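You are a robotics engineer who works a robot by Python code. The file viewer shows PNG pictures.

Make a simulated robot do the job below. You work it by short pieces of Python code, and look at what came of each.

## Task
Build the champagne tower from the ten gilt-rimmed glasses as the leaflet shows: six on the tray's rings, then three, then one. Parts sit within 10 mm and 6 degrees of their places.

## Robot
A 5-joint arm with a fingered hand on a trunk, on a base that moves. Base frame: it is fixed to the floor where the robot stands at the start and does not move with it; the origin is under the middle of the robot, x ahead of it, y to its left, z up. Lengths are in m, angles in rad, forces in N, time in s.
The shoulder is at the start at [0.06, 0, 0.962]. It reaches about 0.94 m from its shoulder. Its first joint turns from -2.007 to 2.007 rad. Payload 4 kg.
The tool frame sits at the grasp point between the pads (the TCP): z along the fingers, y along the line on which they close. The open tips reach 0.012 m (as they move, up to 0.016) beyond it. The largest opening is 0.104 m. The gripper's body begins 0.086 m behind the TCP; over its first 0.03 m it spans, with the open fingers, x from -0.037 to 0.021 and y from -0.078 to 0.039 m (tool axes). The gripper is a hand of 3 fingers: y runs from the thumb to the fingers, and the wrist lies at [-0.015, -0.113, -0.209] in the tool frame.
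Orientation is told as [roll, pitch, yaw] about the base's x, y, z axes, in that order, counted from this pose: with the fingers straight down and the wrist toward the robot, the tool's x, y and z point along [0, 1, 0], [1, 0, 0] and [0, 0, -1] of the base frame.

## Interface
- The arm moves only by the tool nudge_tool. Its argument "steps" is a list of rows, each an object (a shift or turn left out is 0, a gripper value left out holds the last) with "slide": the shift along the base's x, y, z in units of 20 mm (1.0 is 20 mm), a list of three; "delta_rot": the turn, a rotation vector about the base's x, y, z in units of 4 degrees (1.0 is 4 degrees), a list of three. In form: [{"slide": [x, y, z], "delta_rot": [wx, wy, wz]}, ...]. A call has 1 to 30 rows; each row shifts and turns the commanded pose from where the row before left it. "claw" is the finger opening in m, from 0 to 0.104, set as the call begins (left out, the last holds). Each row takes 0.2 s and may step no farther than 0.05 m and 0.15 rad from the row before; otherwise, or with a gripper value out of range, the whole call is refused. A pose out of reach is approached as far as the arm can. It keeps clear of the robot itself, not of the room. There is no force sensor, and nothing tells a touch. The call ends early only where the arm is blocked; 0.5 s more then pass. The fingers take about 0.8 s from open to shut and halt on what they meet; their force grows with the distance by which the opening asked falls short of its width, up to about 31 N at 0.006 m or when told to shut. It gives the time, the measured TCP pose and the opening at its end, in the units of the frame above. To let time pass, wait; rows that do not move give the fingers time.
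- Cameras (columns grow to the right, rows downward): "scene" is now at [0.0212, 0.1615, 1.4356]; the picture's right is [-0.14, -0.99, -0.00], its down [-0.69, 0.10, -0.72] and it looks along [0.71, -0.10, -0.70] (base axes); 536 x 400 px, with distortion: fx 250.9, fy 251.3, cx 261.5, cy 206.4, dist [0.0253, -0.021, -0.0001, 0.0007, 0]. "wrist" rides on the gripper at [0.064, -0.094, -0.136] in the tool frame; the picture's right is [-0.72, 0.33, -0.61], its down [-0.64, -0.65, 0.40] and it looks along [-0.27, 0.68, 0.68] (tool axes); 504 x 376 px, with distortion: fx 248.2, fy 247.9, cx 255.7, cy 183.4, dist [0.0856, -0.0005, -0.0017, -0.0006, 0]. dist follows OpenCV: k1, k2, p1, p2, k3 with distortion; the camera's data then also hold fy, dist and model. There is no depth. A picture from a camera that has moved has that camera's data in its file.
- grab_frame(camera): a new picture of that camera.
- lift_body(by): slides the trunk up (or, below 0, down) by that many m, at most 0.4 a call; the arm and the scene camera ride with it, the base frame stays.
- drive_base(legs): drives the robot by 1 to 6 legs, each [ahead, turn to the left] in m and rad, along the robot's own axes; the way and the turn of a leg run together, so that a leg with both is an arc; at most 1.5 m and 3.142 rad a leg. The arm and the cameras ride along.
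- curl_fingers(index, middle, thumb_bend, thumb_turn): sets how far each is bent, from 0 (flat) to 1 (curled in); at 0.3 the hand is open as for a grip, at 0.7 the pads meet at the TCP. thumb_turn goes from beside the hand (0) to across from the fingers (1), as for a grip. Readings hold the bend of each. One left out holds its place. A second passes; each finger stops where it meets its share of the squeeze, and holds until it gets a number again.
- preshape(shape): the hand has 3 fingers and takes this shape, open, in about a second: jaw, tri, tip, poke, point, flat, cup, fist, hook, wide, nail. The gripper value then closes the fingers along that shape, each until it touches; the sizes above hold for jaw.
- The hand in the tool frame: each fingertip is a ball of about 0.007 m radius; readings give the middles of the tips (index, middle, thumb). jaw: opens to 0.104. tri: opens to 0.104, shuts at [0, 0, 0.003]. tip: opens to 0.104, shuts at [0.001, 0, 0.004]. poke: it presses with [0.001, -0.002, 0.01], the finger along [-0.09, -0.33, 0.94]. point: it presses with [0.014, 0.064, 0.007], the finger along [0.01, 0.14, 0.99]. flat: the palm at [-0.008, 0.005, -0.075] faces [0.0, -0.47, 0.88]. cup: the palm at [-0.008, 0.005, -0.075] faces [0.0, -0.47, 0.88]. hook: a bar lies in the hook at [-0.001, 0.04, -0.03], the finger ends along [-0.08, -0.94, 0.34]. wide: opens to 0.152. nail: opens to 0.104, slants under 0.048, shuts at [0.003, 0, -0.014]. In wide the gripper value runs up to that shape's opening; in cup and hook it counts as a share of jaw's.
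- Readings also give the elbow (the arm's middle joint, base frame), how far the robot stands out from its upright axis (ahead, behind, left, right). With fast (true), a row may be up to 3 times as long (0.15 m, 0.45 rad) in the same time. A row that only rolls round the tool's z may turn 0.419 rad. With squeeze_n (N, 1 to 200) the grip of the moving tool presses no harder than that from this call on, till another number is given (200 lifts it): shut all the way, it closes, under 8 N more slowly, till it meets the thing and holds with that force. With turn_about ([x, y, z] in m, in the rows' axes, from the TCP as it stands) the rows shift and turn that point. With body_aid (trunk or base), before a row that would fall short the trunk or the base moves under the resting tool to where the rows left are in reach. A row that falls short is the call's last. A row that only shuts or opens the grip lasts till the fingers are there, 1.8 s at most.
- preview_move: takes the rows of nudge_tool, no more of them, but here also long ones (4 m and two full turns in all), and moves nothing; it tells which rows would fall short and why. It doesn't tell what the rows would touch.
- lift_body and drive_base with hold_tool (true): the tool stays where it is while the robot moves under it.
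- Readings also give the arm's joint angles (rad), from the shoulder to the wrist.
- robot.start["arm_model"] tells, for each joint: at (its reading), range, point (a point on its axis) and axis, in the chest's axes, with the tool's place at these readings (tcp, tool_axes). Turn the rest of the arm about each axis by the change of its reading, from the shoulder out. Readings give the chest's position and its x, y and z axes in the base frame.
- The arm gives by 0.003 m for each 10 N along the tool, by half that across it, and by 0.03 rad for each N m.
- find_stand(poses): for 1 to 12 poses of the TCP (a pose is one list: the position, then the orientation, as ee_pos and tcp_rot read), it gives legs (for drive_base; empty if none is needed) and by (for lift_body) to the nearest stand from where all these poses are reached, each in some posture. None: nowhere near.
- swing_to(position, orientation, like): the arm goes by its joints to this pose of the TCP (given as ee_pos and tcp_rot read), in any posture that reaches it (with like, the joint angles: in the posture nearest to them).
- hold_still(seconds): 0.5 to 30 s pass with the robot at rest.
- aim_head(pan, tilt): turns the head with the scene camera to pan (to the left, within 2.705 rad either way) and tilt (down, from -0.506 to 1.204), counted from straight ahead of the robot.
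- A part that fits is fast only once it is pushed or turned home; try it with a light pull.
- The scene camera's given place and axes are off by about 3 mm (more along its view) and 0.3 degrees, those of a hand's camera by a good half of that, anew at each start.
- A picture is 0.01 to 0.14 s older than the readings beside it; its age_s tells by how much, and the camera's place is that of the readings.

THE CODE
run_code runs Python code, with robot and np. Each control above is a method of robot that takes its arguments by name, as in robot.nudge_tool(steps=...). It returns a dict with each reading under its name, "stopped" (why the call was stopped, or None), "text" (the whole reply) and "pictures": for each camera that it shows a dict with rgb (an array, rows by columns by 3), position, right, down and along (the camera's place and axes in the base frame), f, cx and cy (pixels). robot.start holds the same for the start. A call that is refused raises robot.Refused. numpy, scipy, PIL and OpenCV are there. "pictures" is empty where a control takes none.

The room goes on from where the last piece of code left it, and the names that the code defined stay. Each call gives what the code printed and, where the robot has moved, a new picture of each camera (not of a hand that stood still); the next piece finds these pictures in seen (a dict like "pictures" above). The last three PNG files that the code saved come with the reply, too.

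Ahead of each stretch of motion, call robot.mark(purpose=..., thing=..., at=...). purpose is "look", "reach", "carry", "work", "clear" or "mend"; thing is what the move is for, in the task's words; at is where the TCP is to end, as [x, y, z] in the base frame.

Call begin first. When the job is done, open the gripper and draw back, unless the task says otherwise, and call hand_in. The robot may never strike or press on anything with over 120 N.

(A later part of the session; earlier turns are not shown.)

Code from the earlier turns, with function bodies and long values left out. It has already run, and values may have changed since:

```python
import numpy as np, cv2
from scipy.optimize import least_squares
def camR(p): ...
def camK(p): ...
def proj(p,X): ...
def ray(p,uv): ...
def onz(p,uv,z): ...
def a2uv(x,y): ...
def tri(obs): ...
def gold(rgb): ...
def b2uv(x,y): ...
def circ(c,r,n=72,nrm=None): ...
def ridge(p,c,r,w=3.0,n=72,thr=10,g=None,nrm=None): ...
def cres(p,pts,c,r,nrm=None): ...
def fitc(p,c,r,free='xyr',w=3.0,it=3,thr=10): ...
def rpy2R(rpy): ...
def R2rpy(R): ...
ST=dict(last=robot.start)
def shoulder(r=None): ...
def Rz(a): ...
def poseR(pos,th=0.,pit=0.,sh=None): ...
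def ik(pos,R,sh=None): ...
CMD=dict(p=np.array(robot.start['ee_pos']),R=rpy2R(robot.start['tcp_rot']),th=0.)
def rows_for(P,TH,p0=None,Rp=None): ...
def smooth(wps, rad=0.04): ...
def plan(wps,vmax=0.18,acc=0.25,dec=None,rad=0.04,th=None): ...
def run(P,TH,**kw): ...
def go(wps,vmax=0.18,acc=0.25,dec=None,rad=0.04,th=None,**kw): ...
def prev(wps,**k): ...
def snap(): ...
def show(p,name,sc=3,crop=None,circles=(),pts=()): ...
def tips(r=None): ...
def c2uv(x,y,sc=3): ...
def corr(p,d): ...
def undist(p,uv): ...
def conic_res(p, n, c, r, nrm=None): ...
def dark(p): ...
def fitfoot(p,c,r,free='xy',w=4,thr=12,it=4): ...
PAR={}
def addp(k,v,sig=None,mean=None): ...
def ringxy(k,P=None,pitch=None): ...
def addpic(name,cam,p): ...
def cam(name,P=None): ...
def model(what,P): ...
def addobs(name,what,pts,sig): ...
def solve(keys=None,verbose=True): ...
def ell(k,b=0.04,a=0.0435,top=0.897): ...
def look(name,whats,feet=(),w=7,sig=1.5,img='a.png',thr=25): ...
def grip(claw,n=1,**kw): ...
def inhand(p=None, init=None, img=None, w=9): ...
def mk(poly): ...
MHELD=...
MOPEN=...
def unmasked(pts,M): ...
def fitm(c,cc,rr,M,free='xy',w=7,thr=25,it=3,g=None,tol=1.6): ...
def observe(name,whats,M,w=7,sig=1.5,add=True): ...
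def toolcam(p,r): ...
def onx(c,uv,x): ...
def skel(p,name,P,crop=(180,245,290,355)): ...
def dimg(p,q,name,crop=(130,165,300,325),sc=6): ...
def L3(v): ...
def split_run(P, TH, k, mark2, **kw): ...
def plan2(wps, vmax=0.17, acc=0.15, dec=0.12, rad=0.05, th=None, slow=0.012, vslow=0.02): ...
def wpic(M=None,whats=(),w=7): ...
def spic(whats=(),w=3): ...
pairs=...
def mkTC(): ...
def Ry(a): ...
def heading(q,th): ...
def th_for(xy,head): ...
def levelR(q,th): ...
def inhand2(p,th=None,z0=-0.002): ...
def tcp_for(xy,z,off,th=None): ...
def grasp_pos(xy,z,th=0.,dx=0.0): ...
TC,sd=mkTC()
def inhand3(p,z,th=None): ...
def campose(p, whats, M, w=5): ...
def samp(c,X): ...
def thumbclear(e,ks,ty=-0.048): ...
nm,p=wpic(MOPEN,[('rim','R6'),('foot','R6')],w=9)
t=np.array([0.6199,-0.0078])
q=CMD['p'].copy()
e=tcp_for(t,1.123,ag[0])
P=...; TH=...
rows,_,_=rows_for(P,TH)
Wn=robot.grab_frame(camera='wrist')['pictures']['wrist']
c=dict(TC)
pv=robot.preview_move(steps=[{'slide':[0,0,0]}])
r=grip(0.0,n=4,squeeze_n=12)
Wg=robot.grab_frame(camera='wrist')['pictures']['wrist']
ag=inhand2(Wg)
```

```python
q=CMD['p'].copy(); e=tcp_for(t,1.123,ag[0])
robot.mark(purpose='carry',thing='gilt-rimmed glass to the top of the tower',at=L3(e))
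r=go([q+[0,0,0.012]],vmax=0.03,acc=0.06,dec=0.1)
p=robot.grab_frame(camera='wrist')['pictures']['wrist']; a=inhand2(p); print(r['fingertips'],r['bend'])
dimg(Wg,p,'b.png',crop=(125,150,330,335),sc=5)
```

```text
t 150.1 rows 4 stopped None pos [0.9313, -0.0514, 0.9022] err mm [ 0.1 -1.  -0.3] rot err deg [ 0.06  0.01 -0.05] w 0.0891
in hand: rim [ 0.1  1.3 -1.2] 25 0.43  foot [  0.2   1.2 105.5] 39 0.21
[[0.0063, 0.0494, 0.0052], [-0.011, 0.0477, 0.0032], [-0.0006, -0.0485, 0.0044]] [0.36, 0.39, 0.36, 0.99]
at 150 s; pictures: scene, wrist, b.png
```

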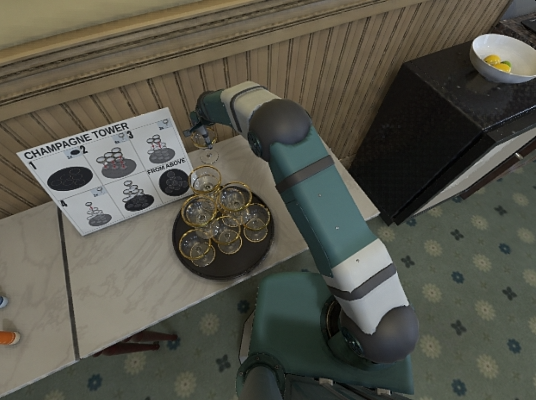

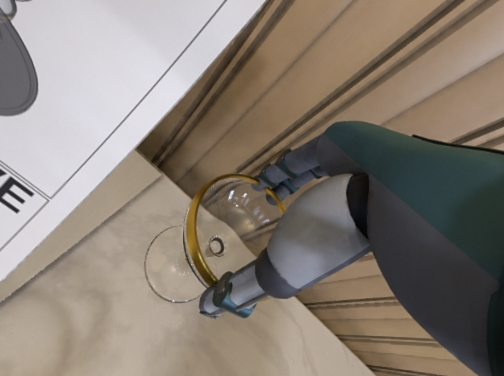

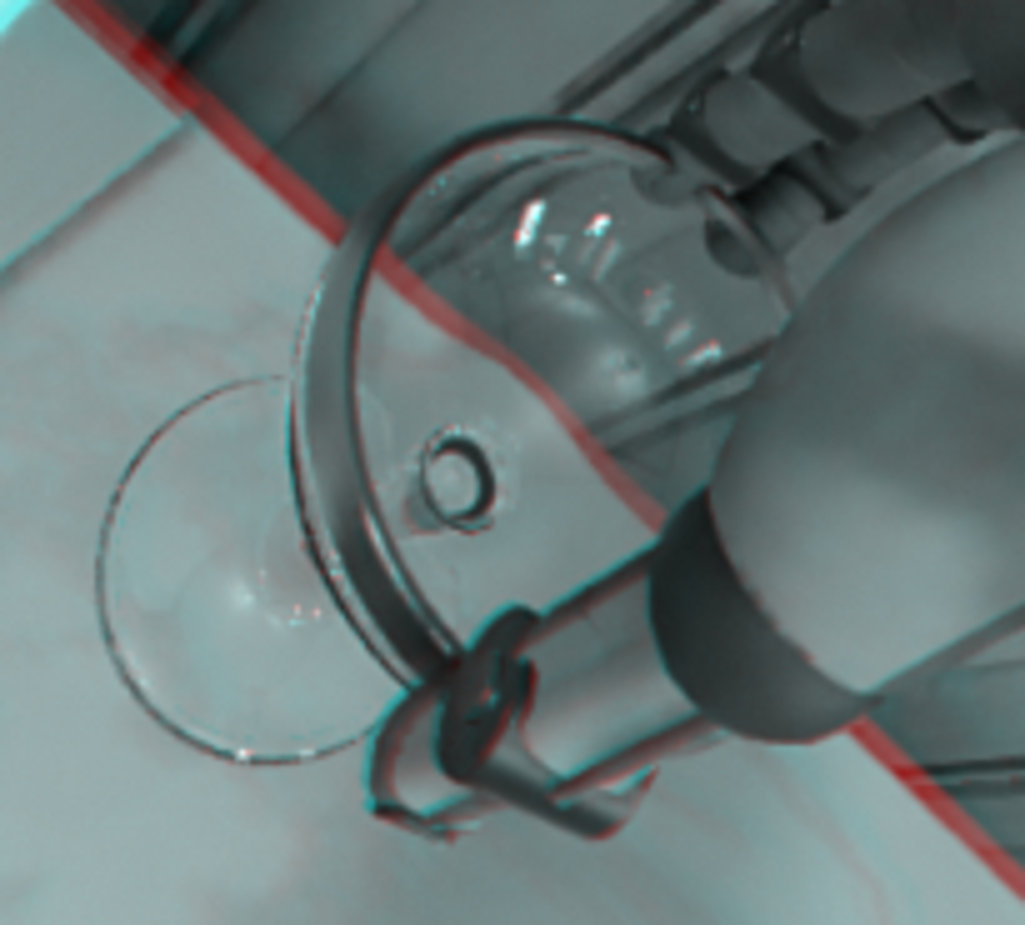

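```python
Wg=p; ag=a; q=CMD['p'].copy(); e=tcp_for(t,1.123,ag[0])
P,TH=plan([[q[0]-0.002,q[1]-0.002,0.975],[0.86,-0.052,1.165],[e[0],e[1],1.165],[e[0],e[1],1.138]],vmax=0.16,acc=0.12,dec=0.08,rad=[0.04,0.07,0.03]); print(len(P))
r=run(P,TH)
nm,p=wpic(MHELD); pairs.append((p,r))
o=observe(nm,[('free',k) for k in ['gD0','gD1','gD2']],MHELD,w=6,add=False)
inhand3(p,ag[0][2]); print(r['fingertips'],r['bend'],r['joint angles'])
ws=[('free','gD1'),('free','gD2'),('t1','gC1'),('t1','gC2')]
c1=campose(p,ws,MHELD); print('tcp by camera',c1-poseR(CMD['p'],CMD['th'])@TC['position'],'cmd',CMD['p'])
dimg(Wg,p,'b.png',crop=(125,165,295,325),sc=6)
show(cam(nm),'a.png',3,circles=[model(('free',k),PAR) for k in('gD0','gD1','gD2')])
```

```text
25
t 155.3 rows 25 stopped None pos [0.618, -0.0077, 1.1392] err mm [-0.7  0.6  1.2] rot err deg [-0.05  0.29  0.02] w 0.089
('free', 'gD0') [ 0.6762 -0.0023  1.0135] d mm [0. 0.] 0 9
('free', 'gD1') [0.5896 0.0382 1.0135] d mm [-0.   0.7] 54 0.53
('free', 'gD2') [ 0.5954 -0.0582  1.0135] d mm [0.9 1.8] 25 0.4
fixed z [ 0.5  0.2 -1.2] 27 0.68
[[0.0063, 0.0494, 0.0052], [-0.0111, 0.0459, 0.0039], [0.0007, -0.0489, 0.0039]] [0.36, 0.4, 0.36, 0.98] [-0.911, -0.131, 0.0, 2.161, 0.0, 0.471, 0.002]
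camera at [0.5065 0.0182 1.2758] shift mm [-0.9 -0.9  2. ] 4
tcp by camera [ 0.6175 -0.0078  1.1395] cmd [ 0.6187 -0.0083  1.138 ]
at 155 s; pictures: scene, wrist, b.png, a.png
```

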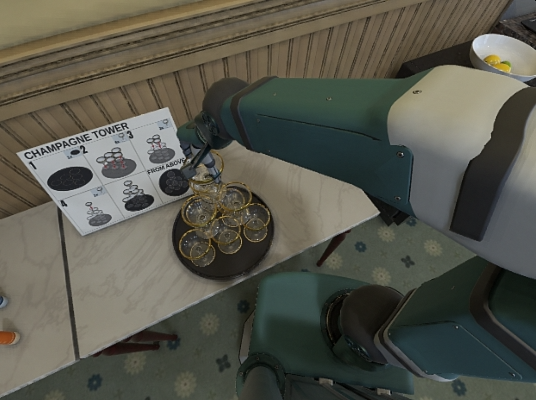

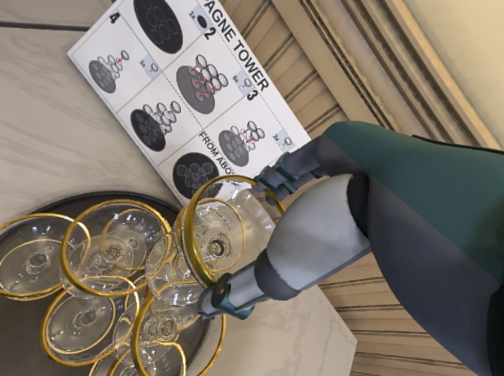

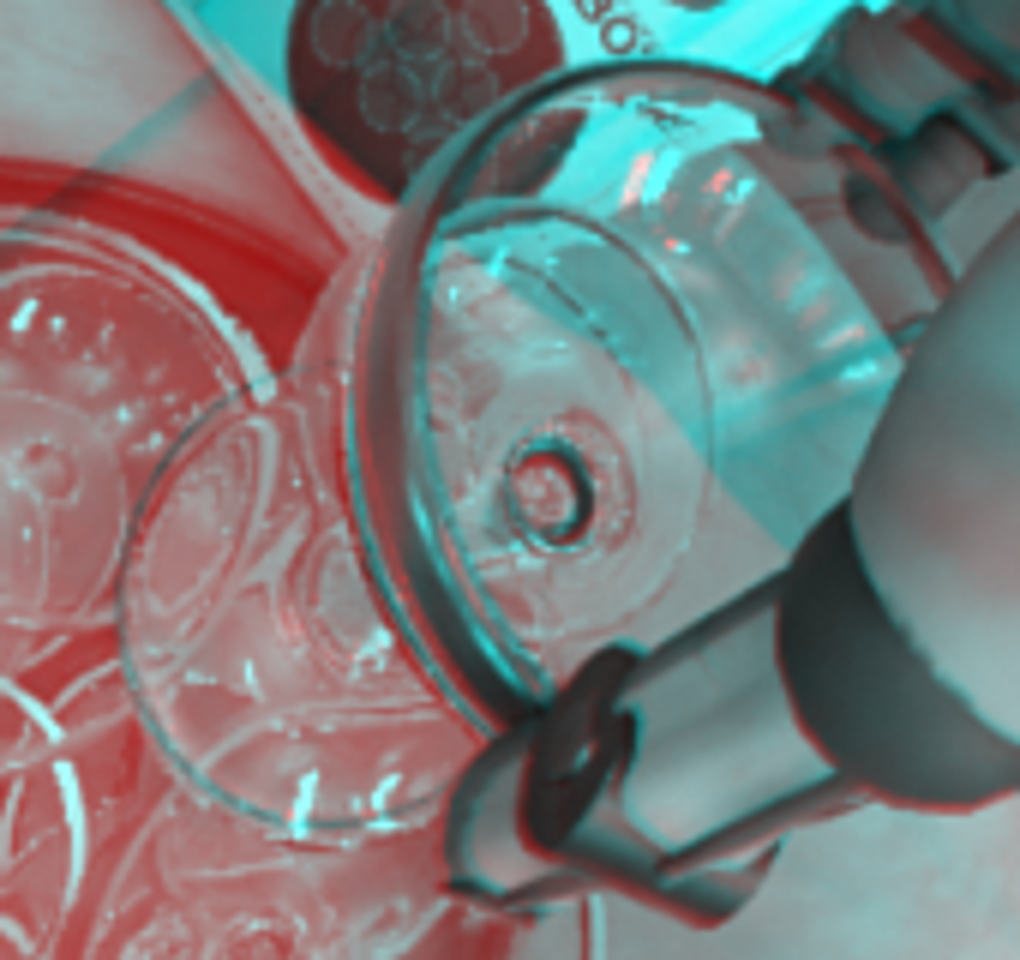

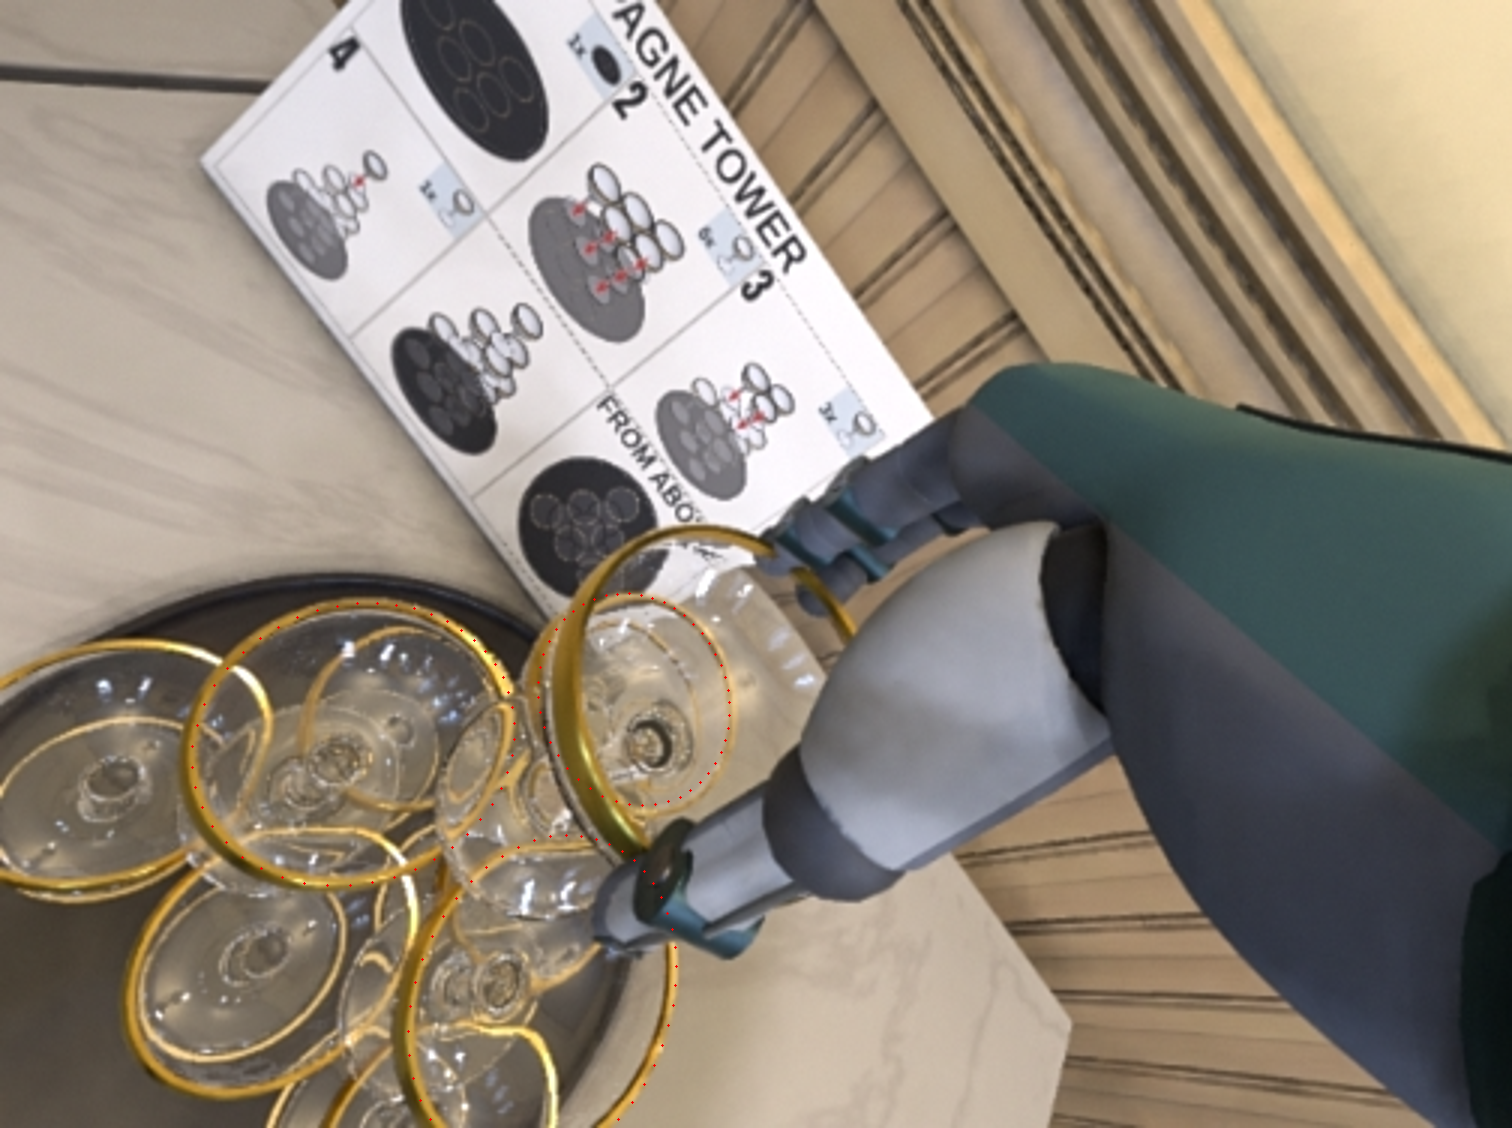

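```python
e=tcp_for(t,1.1225,[-0.0007,0.0,0]); e[:2]+=[0.0005,-0.0003]; print(e)
r=run(*plan2([[e[0],e[1],1.131],e],vmax=0.02,acc=0.06,rad=0.004,slow=0.009,vslow=0.011))
Wp=robot.grab_frame(camera='wrist')['pictures']['wrist']; inhand3(Wp,ag[0][2]); print(r['fingertips'],r['bend'])
c2=campose(Wp,ws,MHELD); print('moved mm',(c2-c1)*1000,'tcp',c2-poseR(CMD['p'],CMD['th'])@TC['position'])
dimg(p,Wp,'b.png',crop=(125,165,295,335),sc=6); show(Wp,'a.png',3)
```

```text
[ 0.6201 -0.0074  1.1225]
t 157.3 rows 8 stopped None pos [0.6202, -0.0073, 1.1226] err mm [0.1 0.1 0.1] rot err deg [-0.03  0.23 -0.02] w 0.0889
fixed z [ 0.   0.4 -1.2] 27 0.62
[[0.0063, 0.0494, 0.0052], [-0.0111, 0.0459, 0.0039], [0.0007, -0.0489, 0.0039]] [0.36, 0.4, 0.36, 0.99]
camera at [0.5081 0.0181 1.26  ] shift mm [-2.1 -1.9  0.5] 4
moved mm [  1.506   -0.1446 -15.7913] tcp [ 0.619  -0.0079  1.1238]
at 157 s; pictures: scene, wrist, b.png, a.png
```

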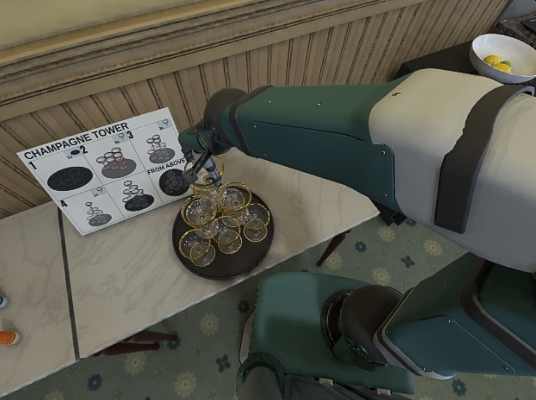

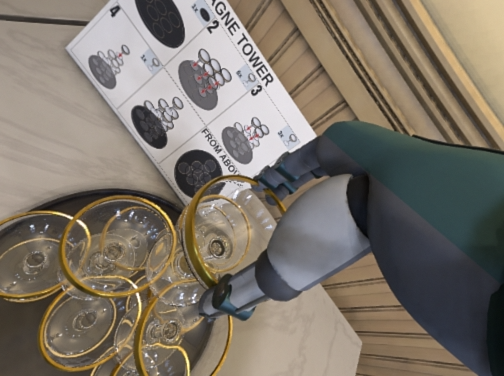

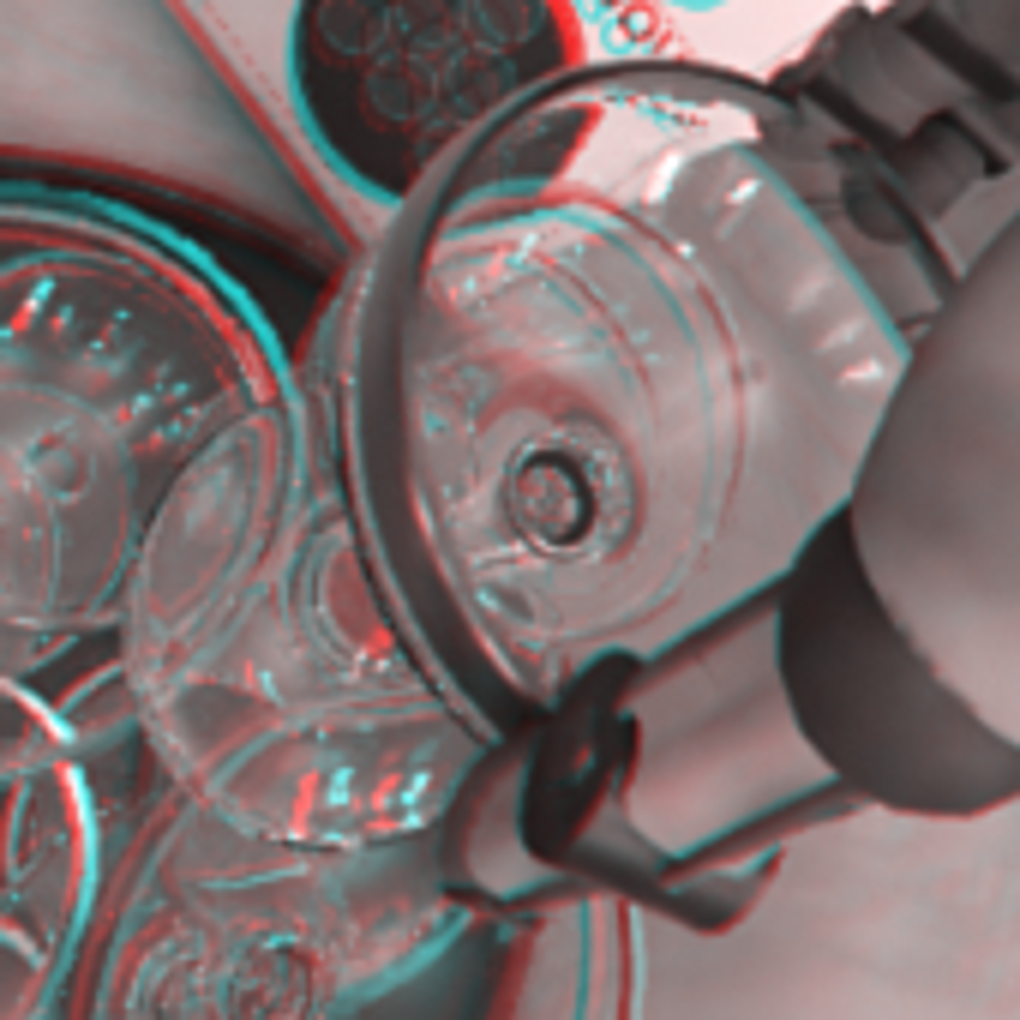

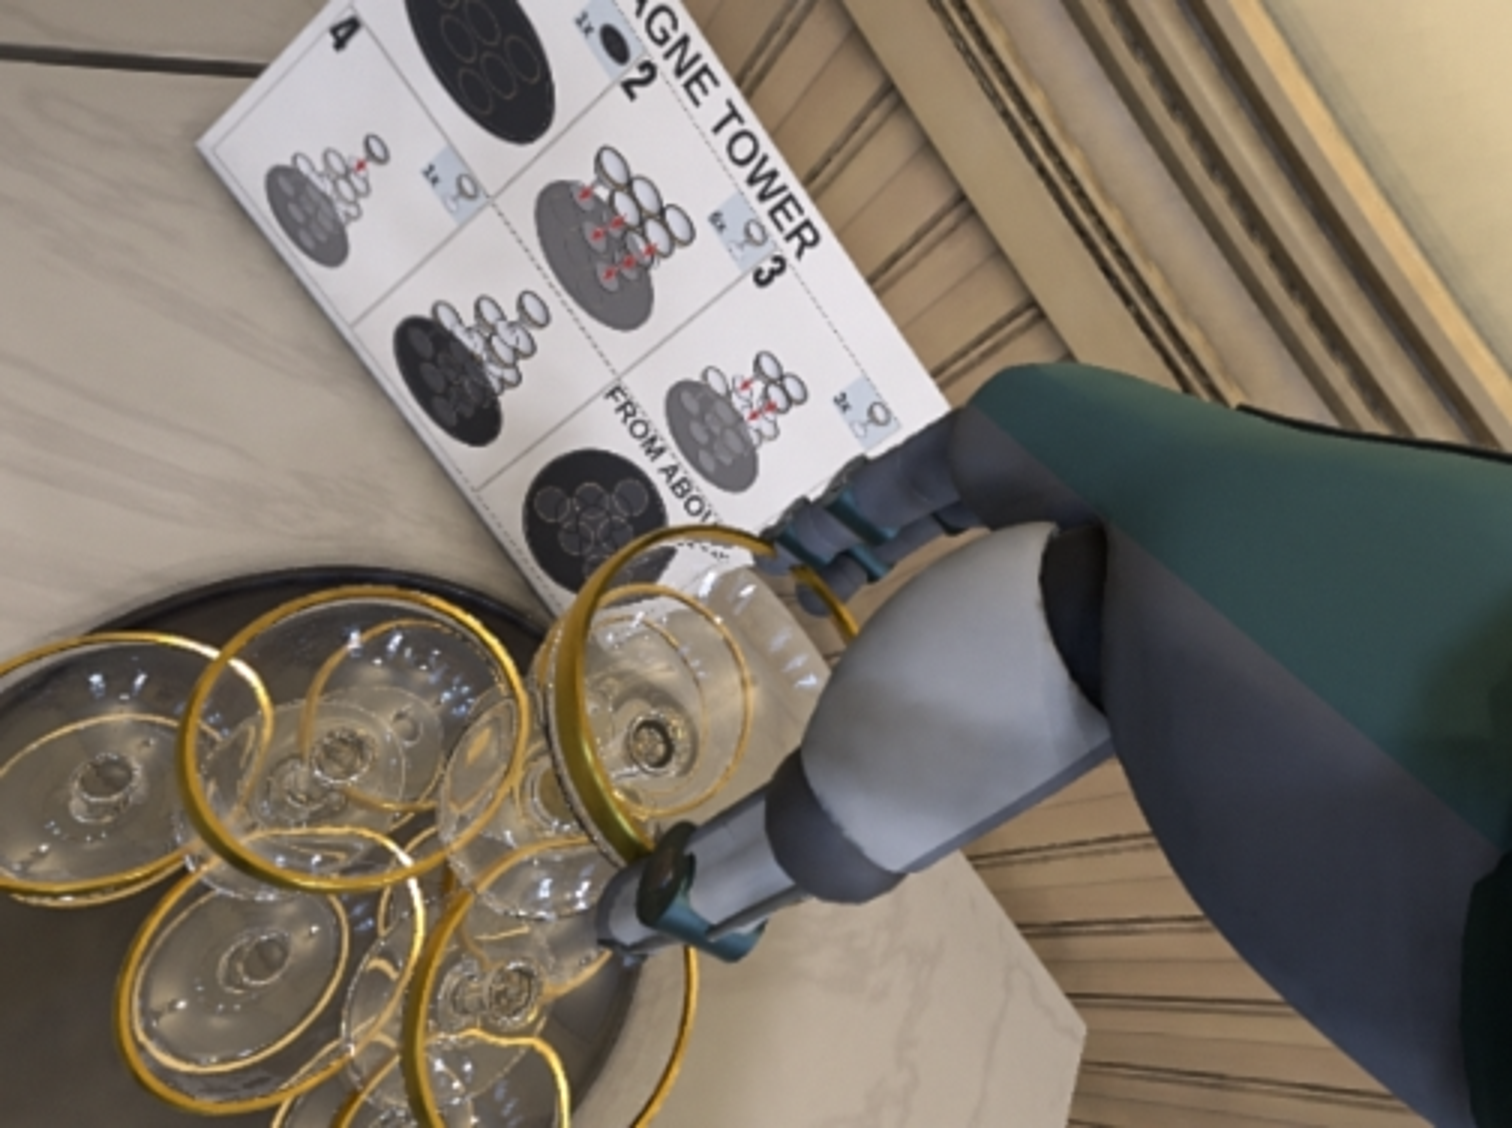

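```python
robot.mark(purpose='clear',thing='top glass of the tower',at=L3([0.62,-0.25,1.19]))
r=grip(0.104)
nm,p=wpic(MOPEN); pairs.append((p,r)); inhand3(p,-0.002); c3=campose(p,ws,MHELD)
addp('gE',np.r_[t,1.1255]); o=observe(nm,[('free',k) for k in ['gE','gD1','gD2']],MOPEN,w=9,add=False); print(tips())
dimg(Wp,p,'b.png',crop=(20,165,300,376),sc=4)
```

```text
t 162.4 None pos [0.6201, -0.0071, 1.1225] w 0.0989 tips [[0.0057, 0.0582, 0.0023], [-0.0109, 0.059, 0.0032], [0.0002, -0.058, 0.0021]] [0.3, 0.3, 0.33, 0.97]
fixed z [-1.8 -0.9 -2. ] 27 0.45
camera at [0.5085 0.0183 1.2593] shift mm [-2.8 -0.2  0.9] 4
('free', 'gE') [ 0.6206 -0.0097  1.1255] d mm [ 0.7 -1.9] 28 0.45
('free', 'gD1') [0.5915 0.038  1.0135] d mm [1.9 0.5] 72 0.49
('free', 'gD2') [ 0.597  -0.0599  1.0135] d mm [2.5 0.1] 30 0.66
[[ 0.6722  0.0194  1.12  ]
 [ 0.679   0.0042  1.1191]
 [ 0.566  -0.0281  1.1206]]
at 162 s; pictures: scene, wrist, b.png
```

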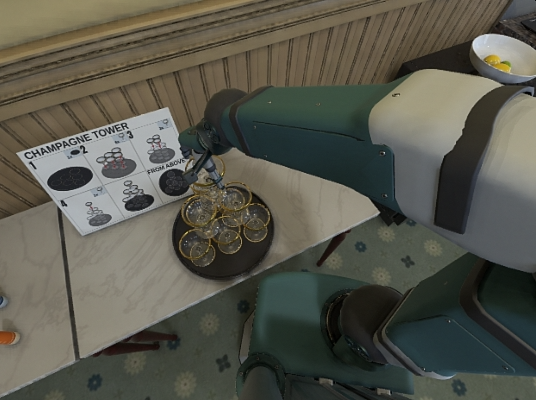

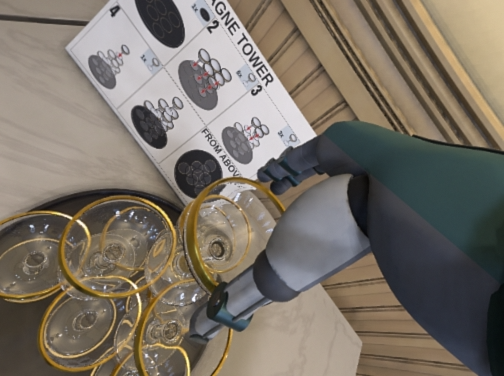

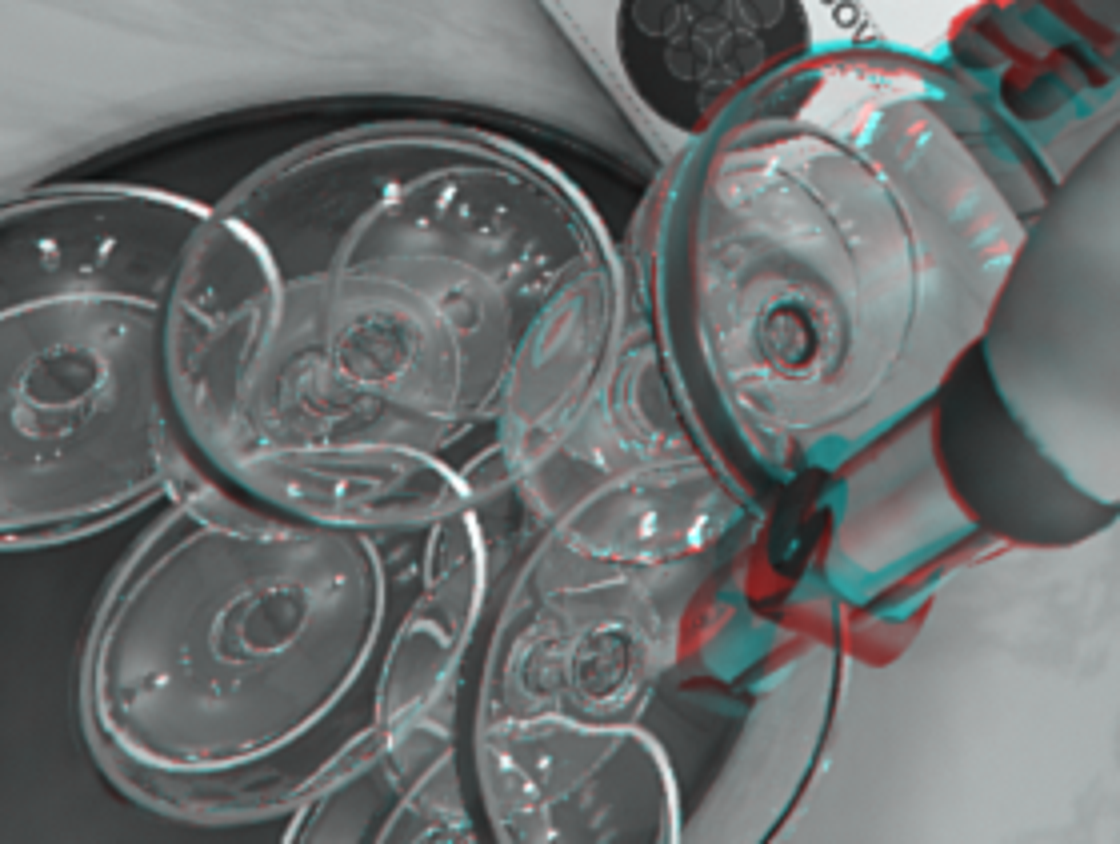

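```python
p0=CMD['p'].copy()
P,TH=plan([[p0[0],p0[1],1.185],[0.635,-0.26,1.185]],vmax=0.16,acc=0.12,dec=0.12,rad=0.03)
rows,_,_=rows_for(P,TH); pv=robot.preview_move(steps=rows); print(pv['text']); print(P[:7])
assert 'every row is in reach' in pv['text']
robot.mark(purpose='clear',thing='finished champagne tower',at=L3(P[-1]))
r=run(P,TH)
nms,ps=spic(); o=observe(nms,[('free',k) for k in ['gE','gD0','gD1','gD2']]+[('t1',k) for k in ['gC1','gC2','gC3']]+[('ring',k) for k in ['C1','C2','C3']],None,w=2.5,add=False)
show(cam(nms),'a.png',8,crop=(150,135,300,290))
show(cam(nms),'b.png',8,crop=(150,135,300,290),circles=[model(('free',k),PAR) for k in('gE','gD0','gD1','gD2')]+[model(('t1',k),PAR) for k in ['gC1','gC2','gC3','gB1','gB2','gA']])
```

```text
every row is in reach
fingertips at the last pose, as now bent (base frame): [[0.693, -0.267, 1.183], [0.69, -0.284, 1.182], [0.577, -0.248, 1.183]]
[[ 0.6201 -0.0074  1.1256]
 [ 0.6201 -0.0074  1.1333]
 [ 0.6201 -0.0074  1.1459]
 [ 0.6202 -0.0081  1.1631]
 [ 0.6209 -0.0195  1.181 ]
 [ 0.6224 -0.0455  1.185 ]
 [ 0.6242 -0.0764  1.185 ]]
t 165.9 rows 16 stopped None pos [0.6352, -0.2597, 1.1865] err mm [0.2 0.3 1.5] rot err deg [ 0.19  0.07 -0.07] w 0.0989
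('free', 'gE') [ 0.6203 -0.0098  1.1255] d mm [ 0.4 -2. ] 70 0.13
('free', 'gD0') [ 0.678  -0.0031  1.0135] d mm [ 1.8 -0.8] 28 0.28
('free', 'gD1') [0.5907 0.0379 1.0135] d mm [1.1 0.4] 62 0.17
('free', 'gD2') [ 0.5957 -0.0601  1.0135] d mm [ 1.2 -0.1] 58 0.17
('t1', 'gC1') [0.5561 0.0844 0.9012] d mm [1.2 0.1] 62 0.1
('t1', 'gC2') [ 0.5641 -0.0087  0.9012] d mm [0.9 0.5] 52 0.1
('t1', 'gC3') [ 0.5714 -0.106   0.9012] d mm [0.8 0.1] 52 0.15
('ring', 'C1') [0.5593 0.0833 0.7896] d mm [0. 0.] 0 9
('ring', 'C2') [ 0.5654 -0.0108  0.7896] d mm [0. 0.] 0 9
('ring', 'C3') [ 0.5724 -0.1047  0.7896] d mm [1.  0.1] 15 0.03
at 166 s; pictures: scene, wrist, a.png, b.png
```

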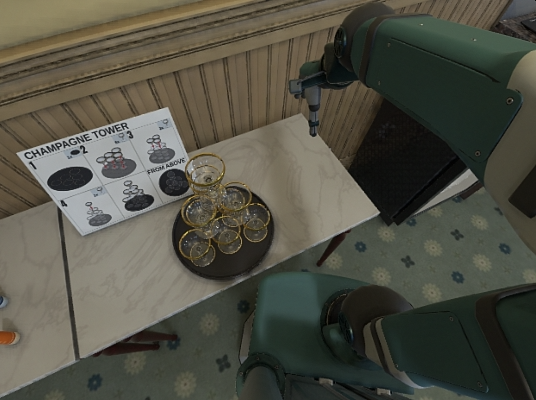

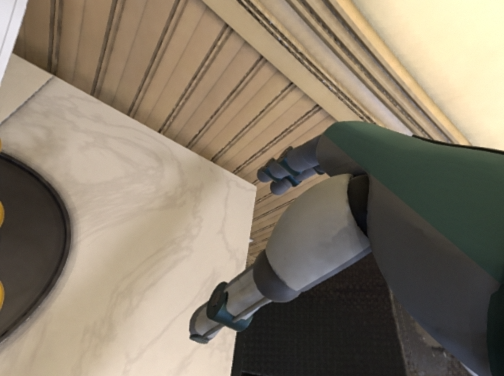

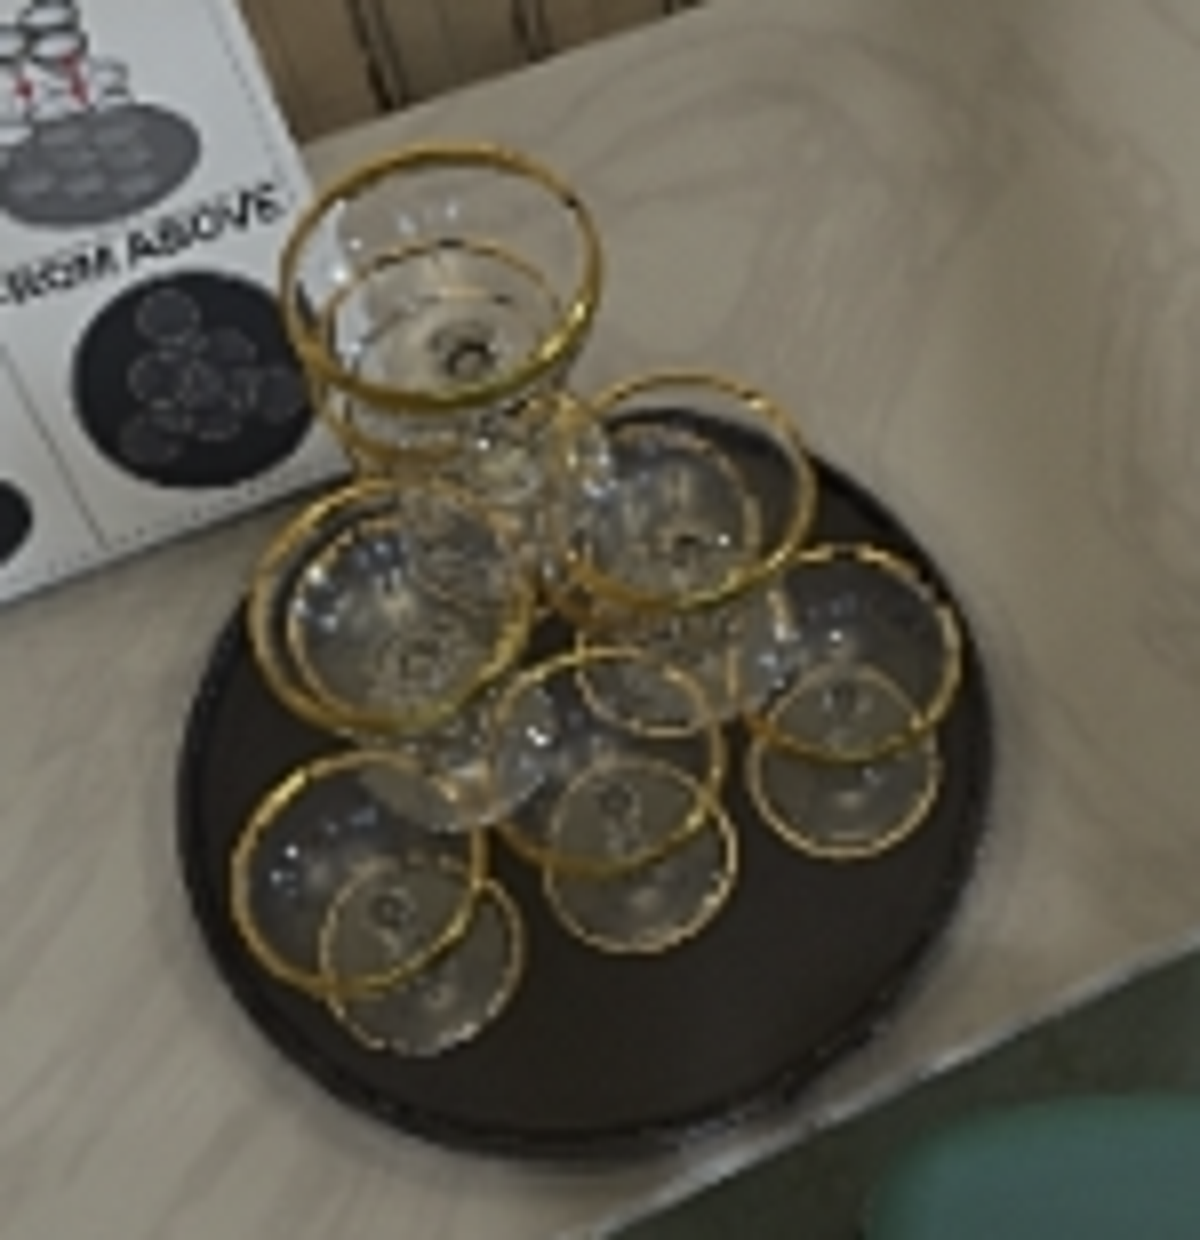

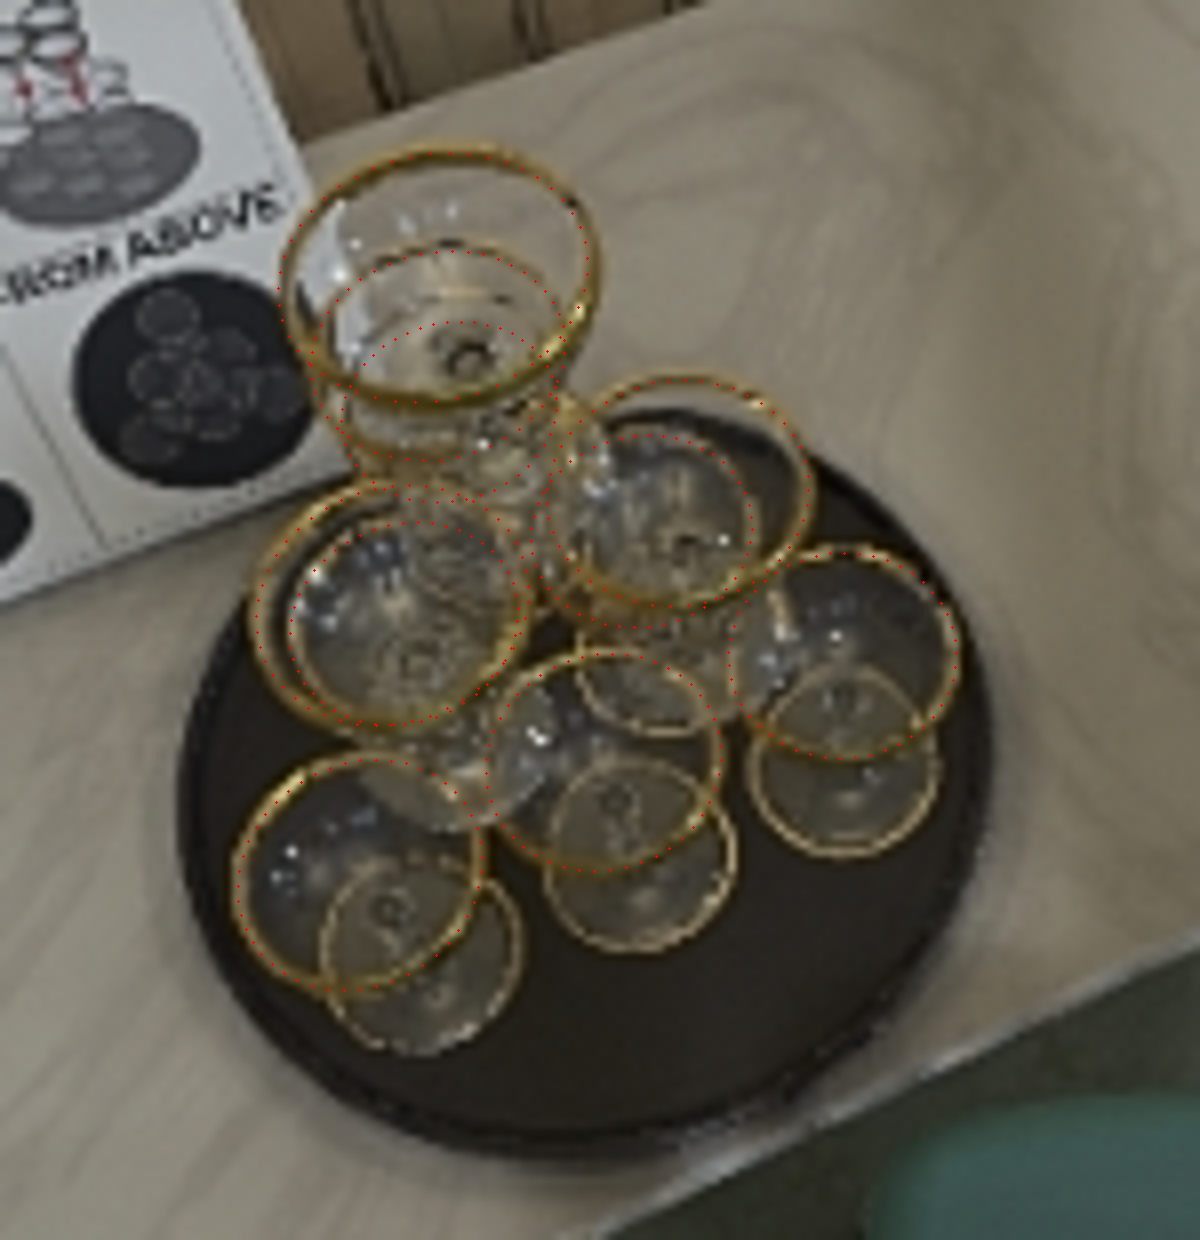

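```python
r=robot.hold_still(seconds=3); ST['last']=r
nm2,ps2=spic(); c=cam(nm2)
print('change in picture',np.abs(ps2['rgb'][135:290,150:300].astype(float)-ps['rgb'][135:290,150:300]).mean())
for k,what in [('E',('free','gE')),('D0',('free','gD0')),('D1',('free','gD1')),('D2',('free','gD2'))]+[(k,('t1','g'+k)) for k in ['C1','C2','C3','B1','B2']]:
    cc,rr=model(what,PAR); v,pts,e_=fitm(c,cc,rr,None,w=2.5,thr=10)
    if len(pts)<12: print(k,'hidden'); continue
    n=undist(c,pts); s=least_squares(lambda x:conic_res(c,n,np.r_[x[:2],cc[2]],rr,x[2:4]),np.r_[v[:2],0,0],loss='cauchy',f_scale=0.4)
    print(k,'off place mm',((v[:2]-[0.001,0]-ringxy(k))*1000).round(1),'tilt deg',round(np.degrees(np.hypot(*s.x[2:])),1),len(pts))
print('leaflet corner px now',proj(c,[0.9474,0.0276,1.0456]),'before',[130+228/6,70+222/6])
```

```text
change in picture 1.7669820788530466
E off place mm [-0.4 -2.5] tilt deg 0.4 72
D0 off place mm [3.1 0.5] tilt deg 2.9 29
D1 off place mm [ 0.2 -0.2] tilt deg 0.9 63
D2 off place mm [-0.9 -4.2] tilt deg 0.7 58
C1 off place mm [-4.3  1.1] tilt deg 0.9 61
C2 off place mm [-2.3  1.8] tilt deg 1.7 56
C3 off place mm [-1.  -1.2] tilt deg 1.7 53
B1 off place mm [2.4 0.2] tilt deg 3.8 41
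B2 off place mm [ 0.3 -0.9] tilt deg 3.8 21
leaflet corner px now [[167.8461 107.0793]] before [168.0, 107.0]
at 169 s; pictures: scene, wrist
```

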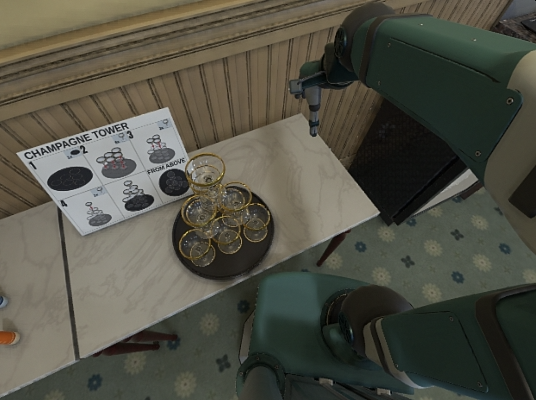

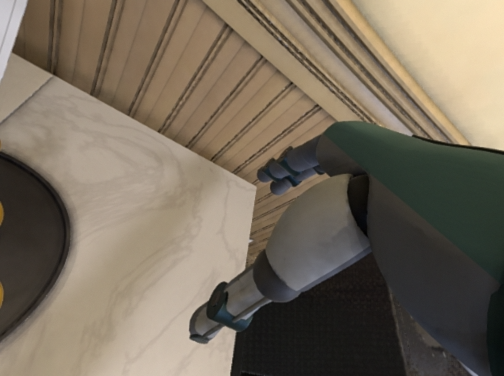

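Request:
hand_in()

```text
Handed in.
```

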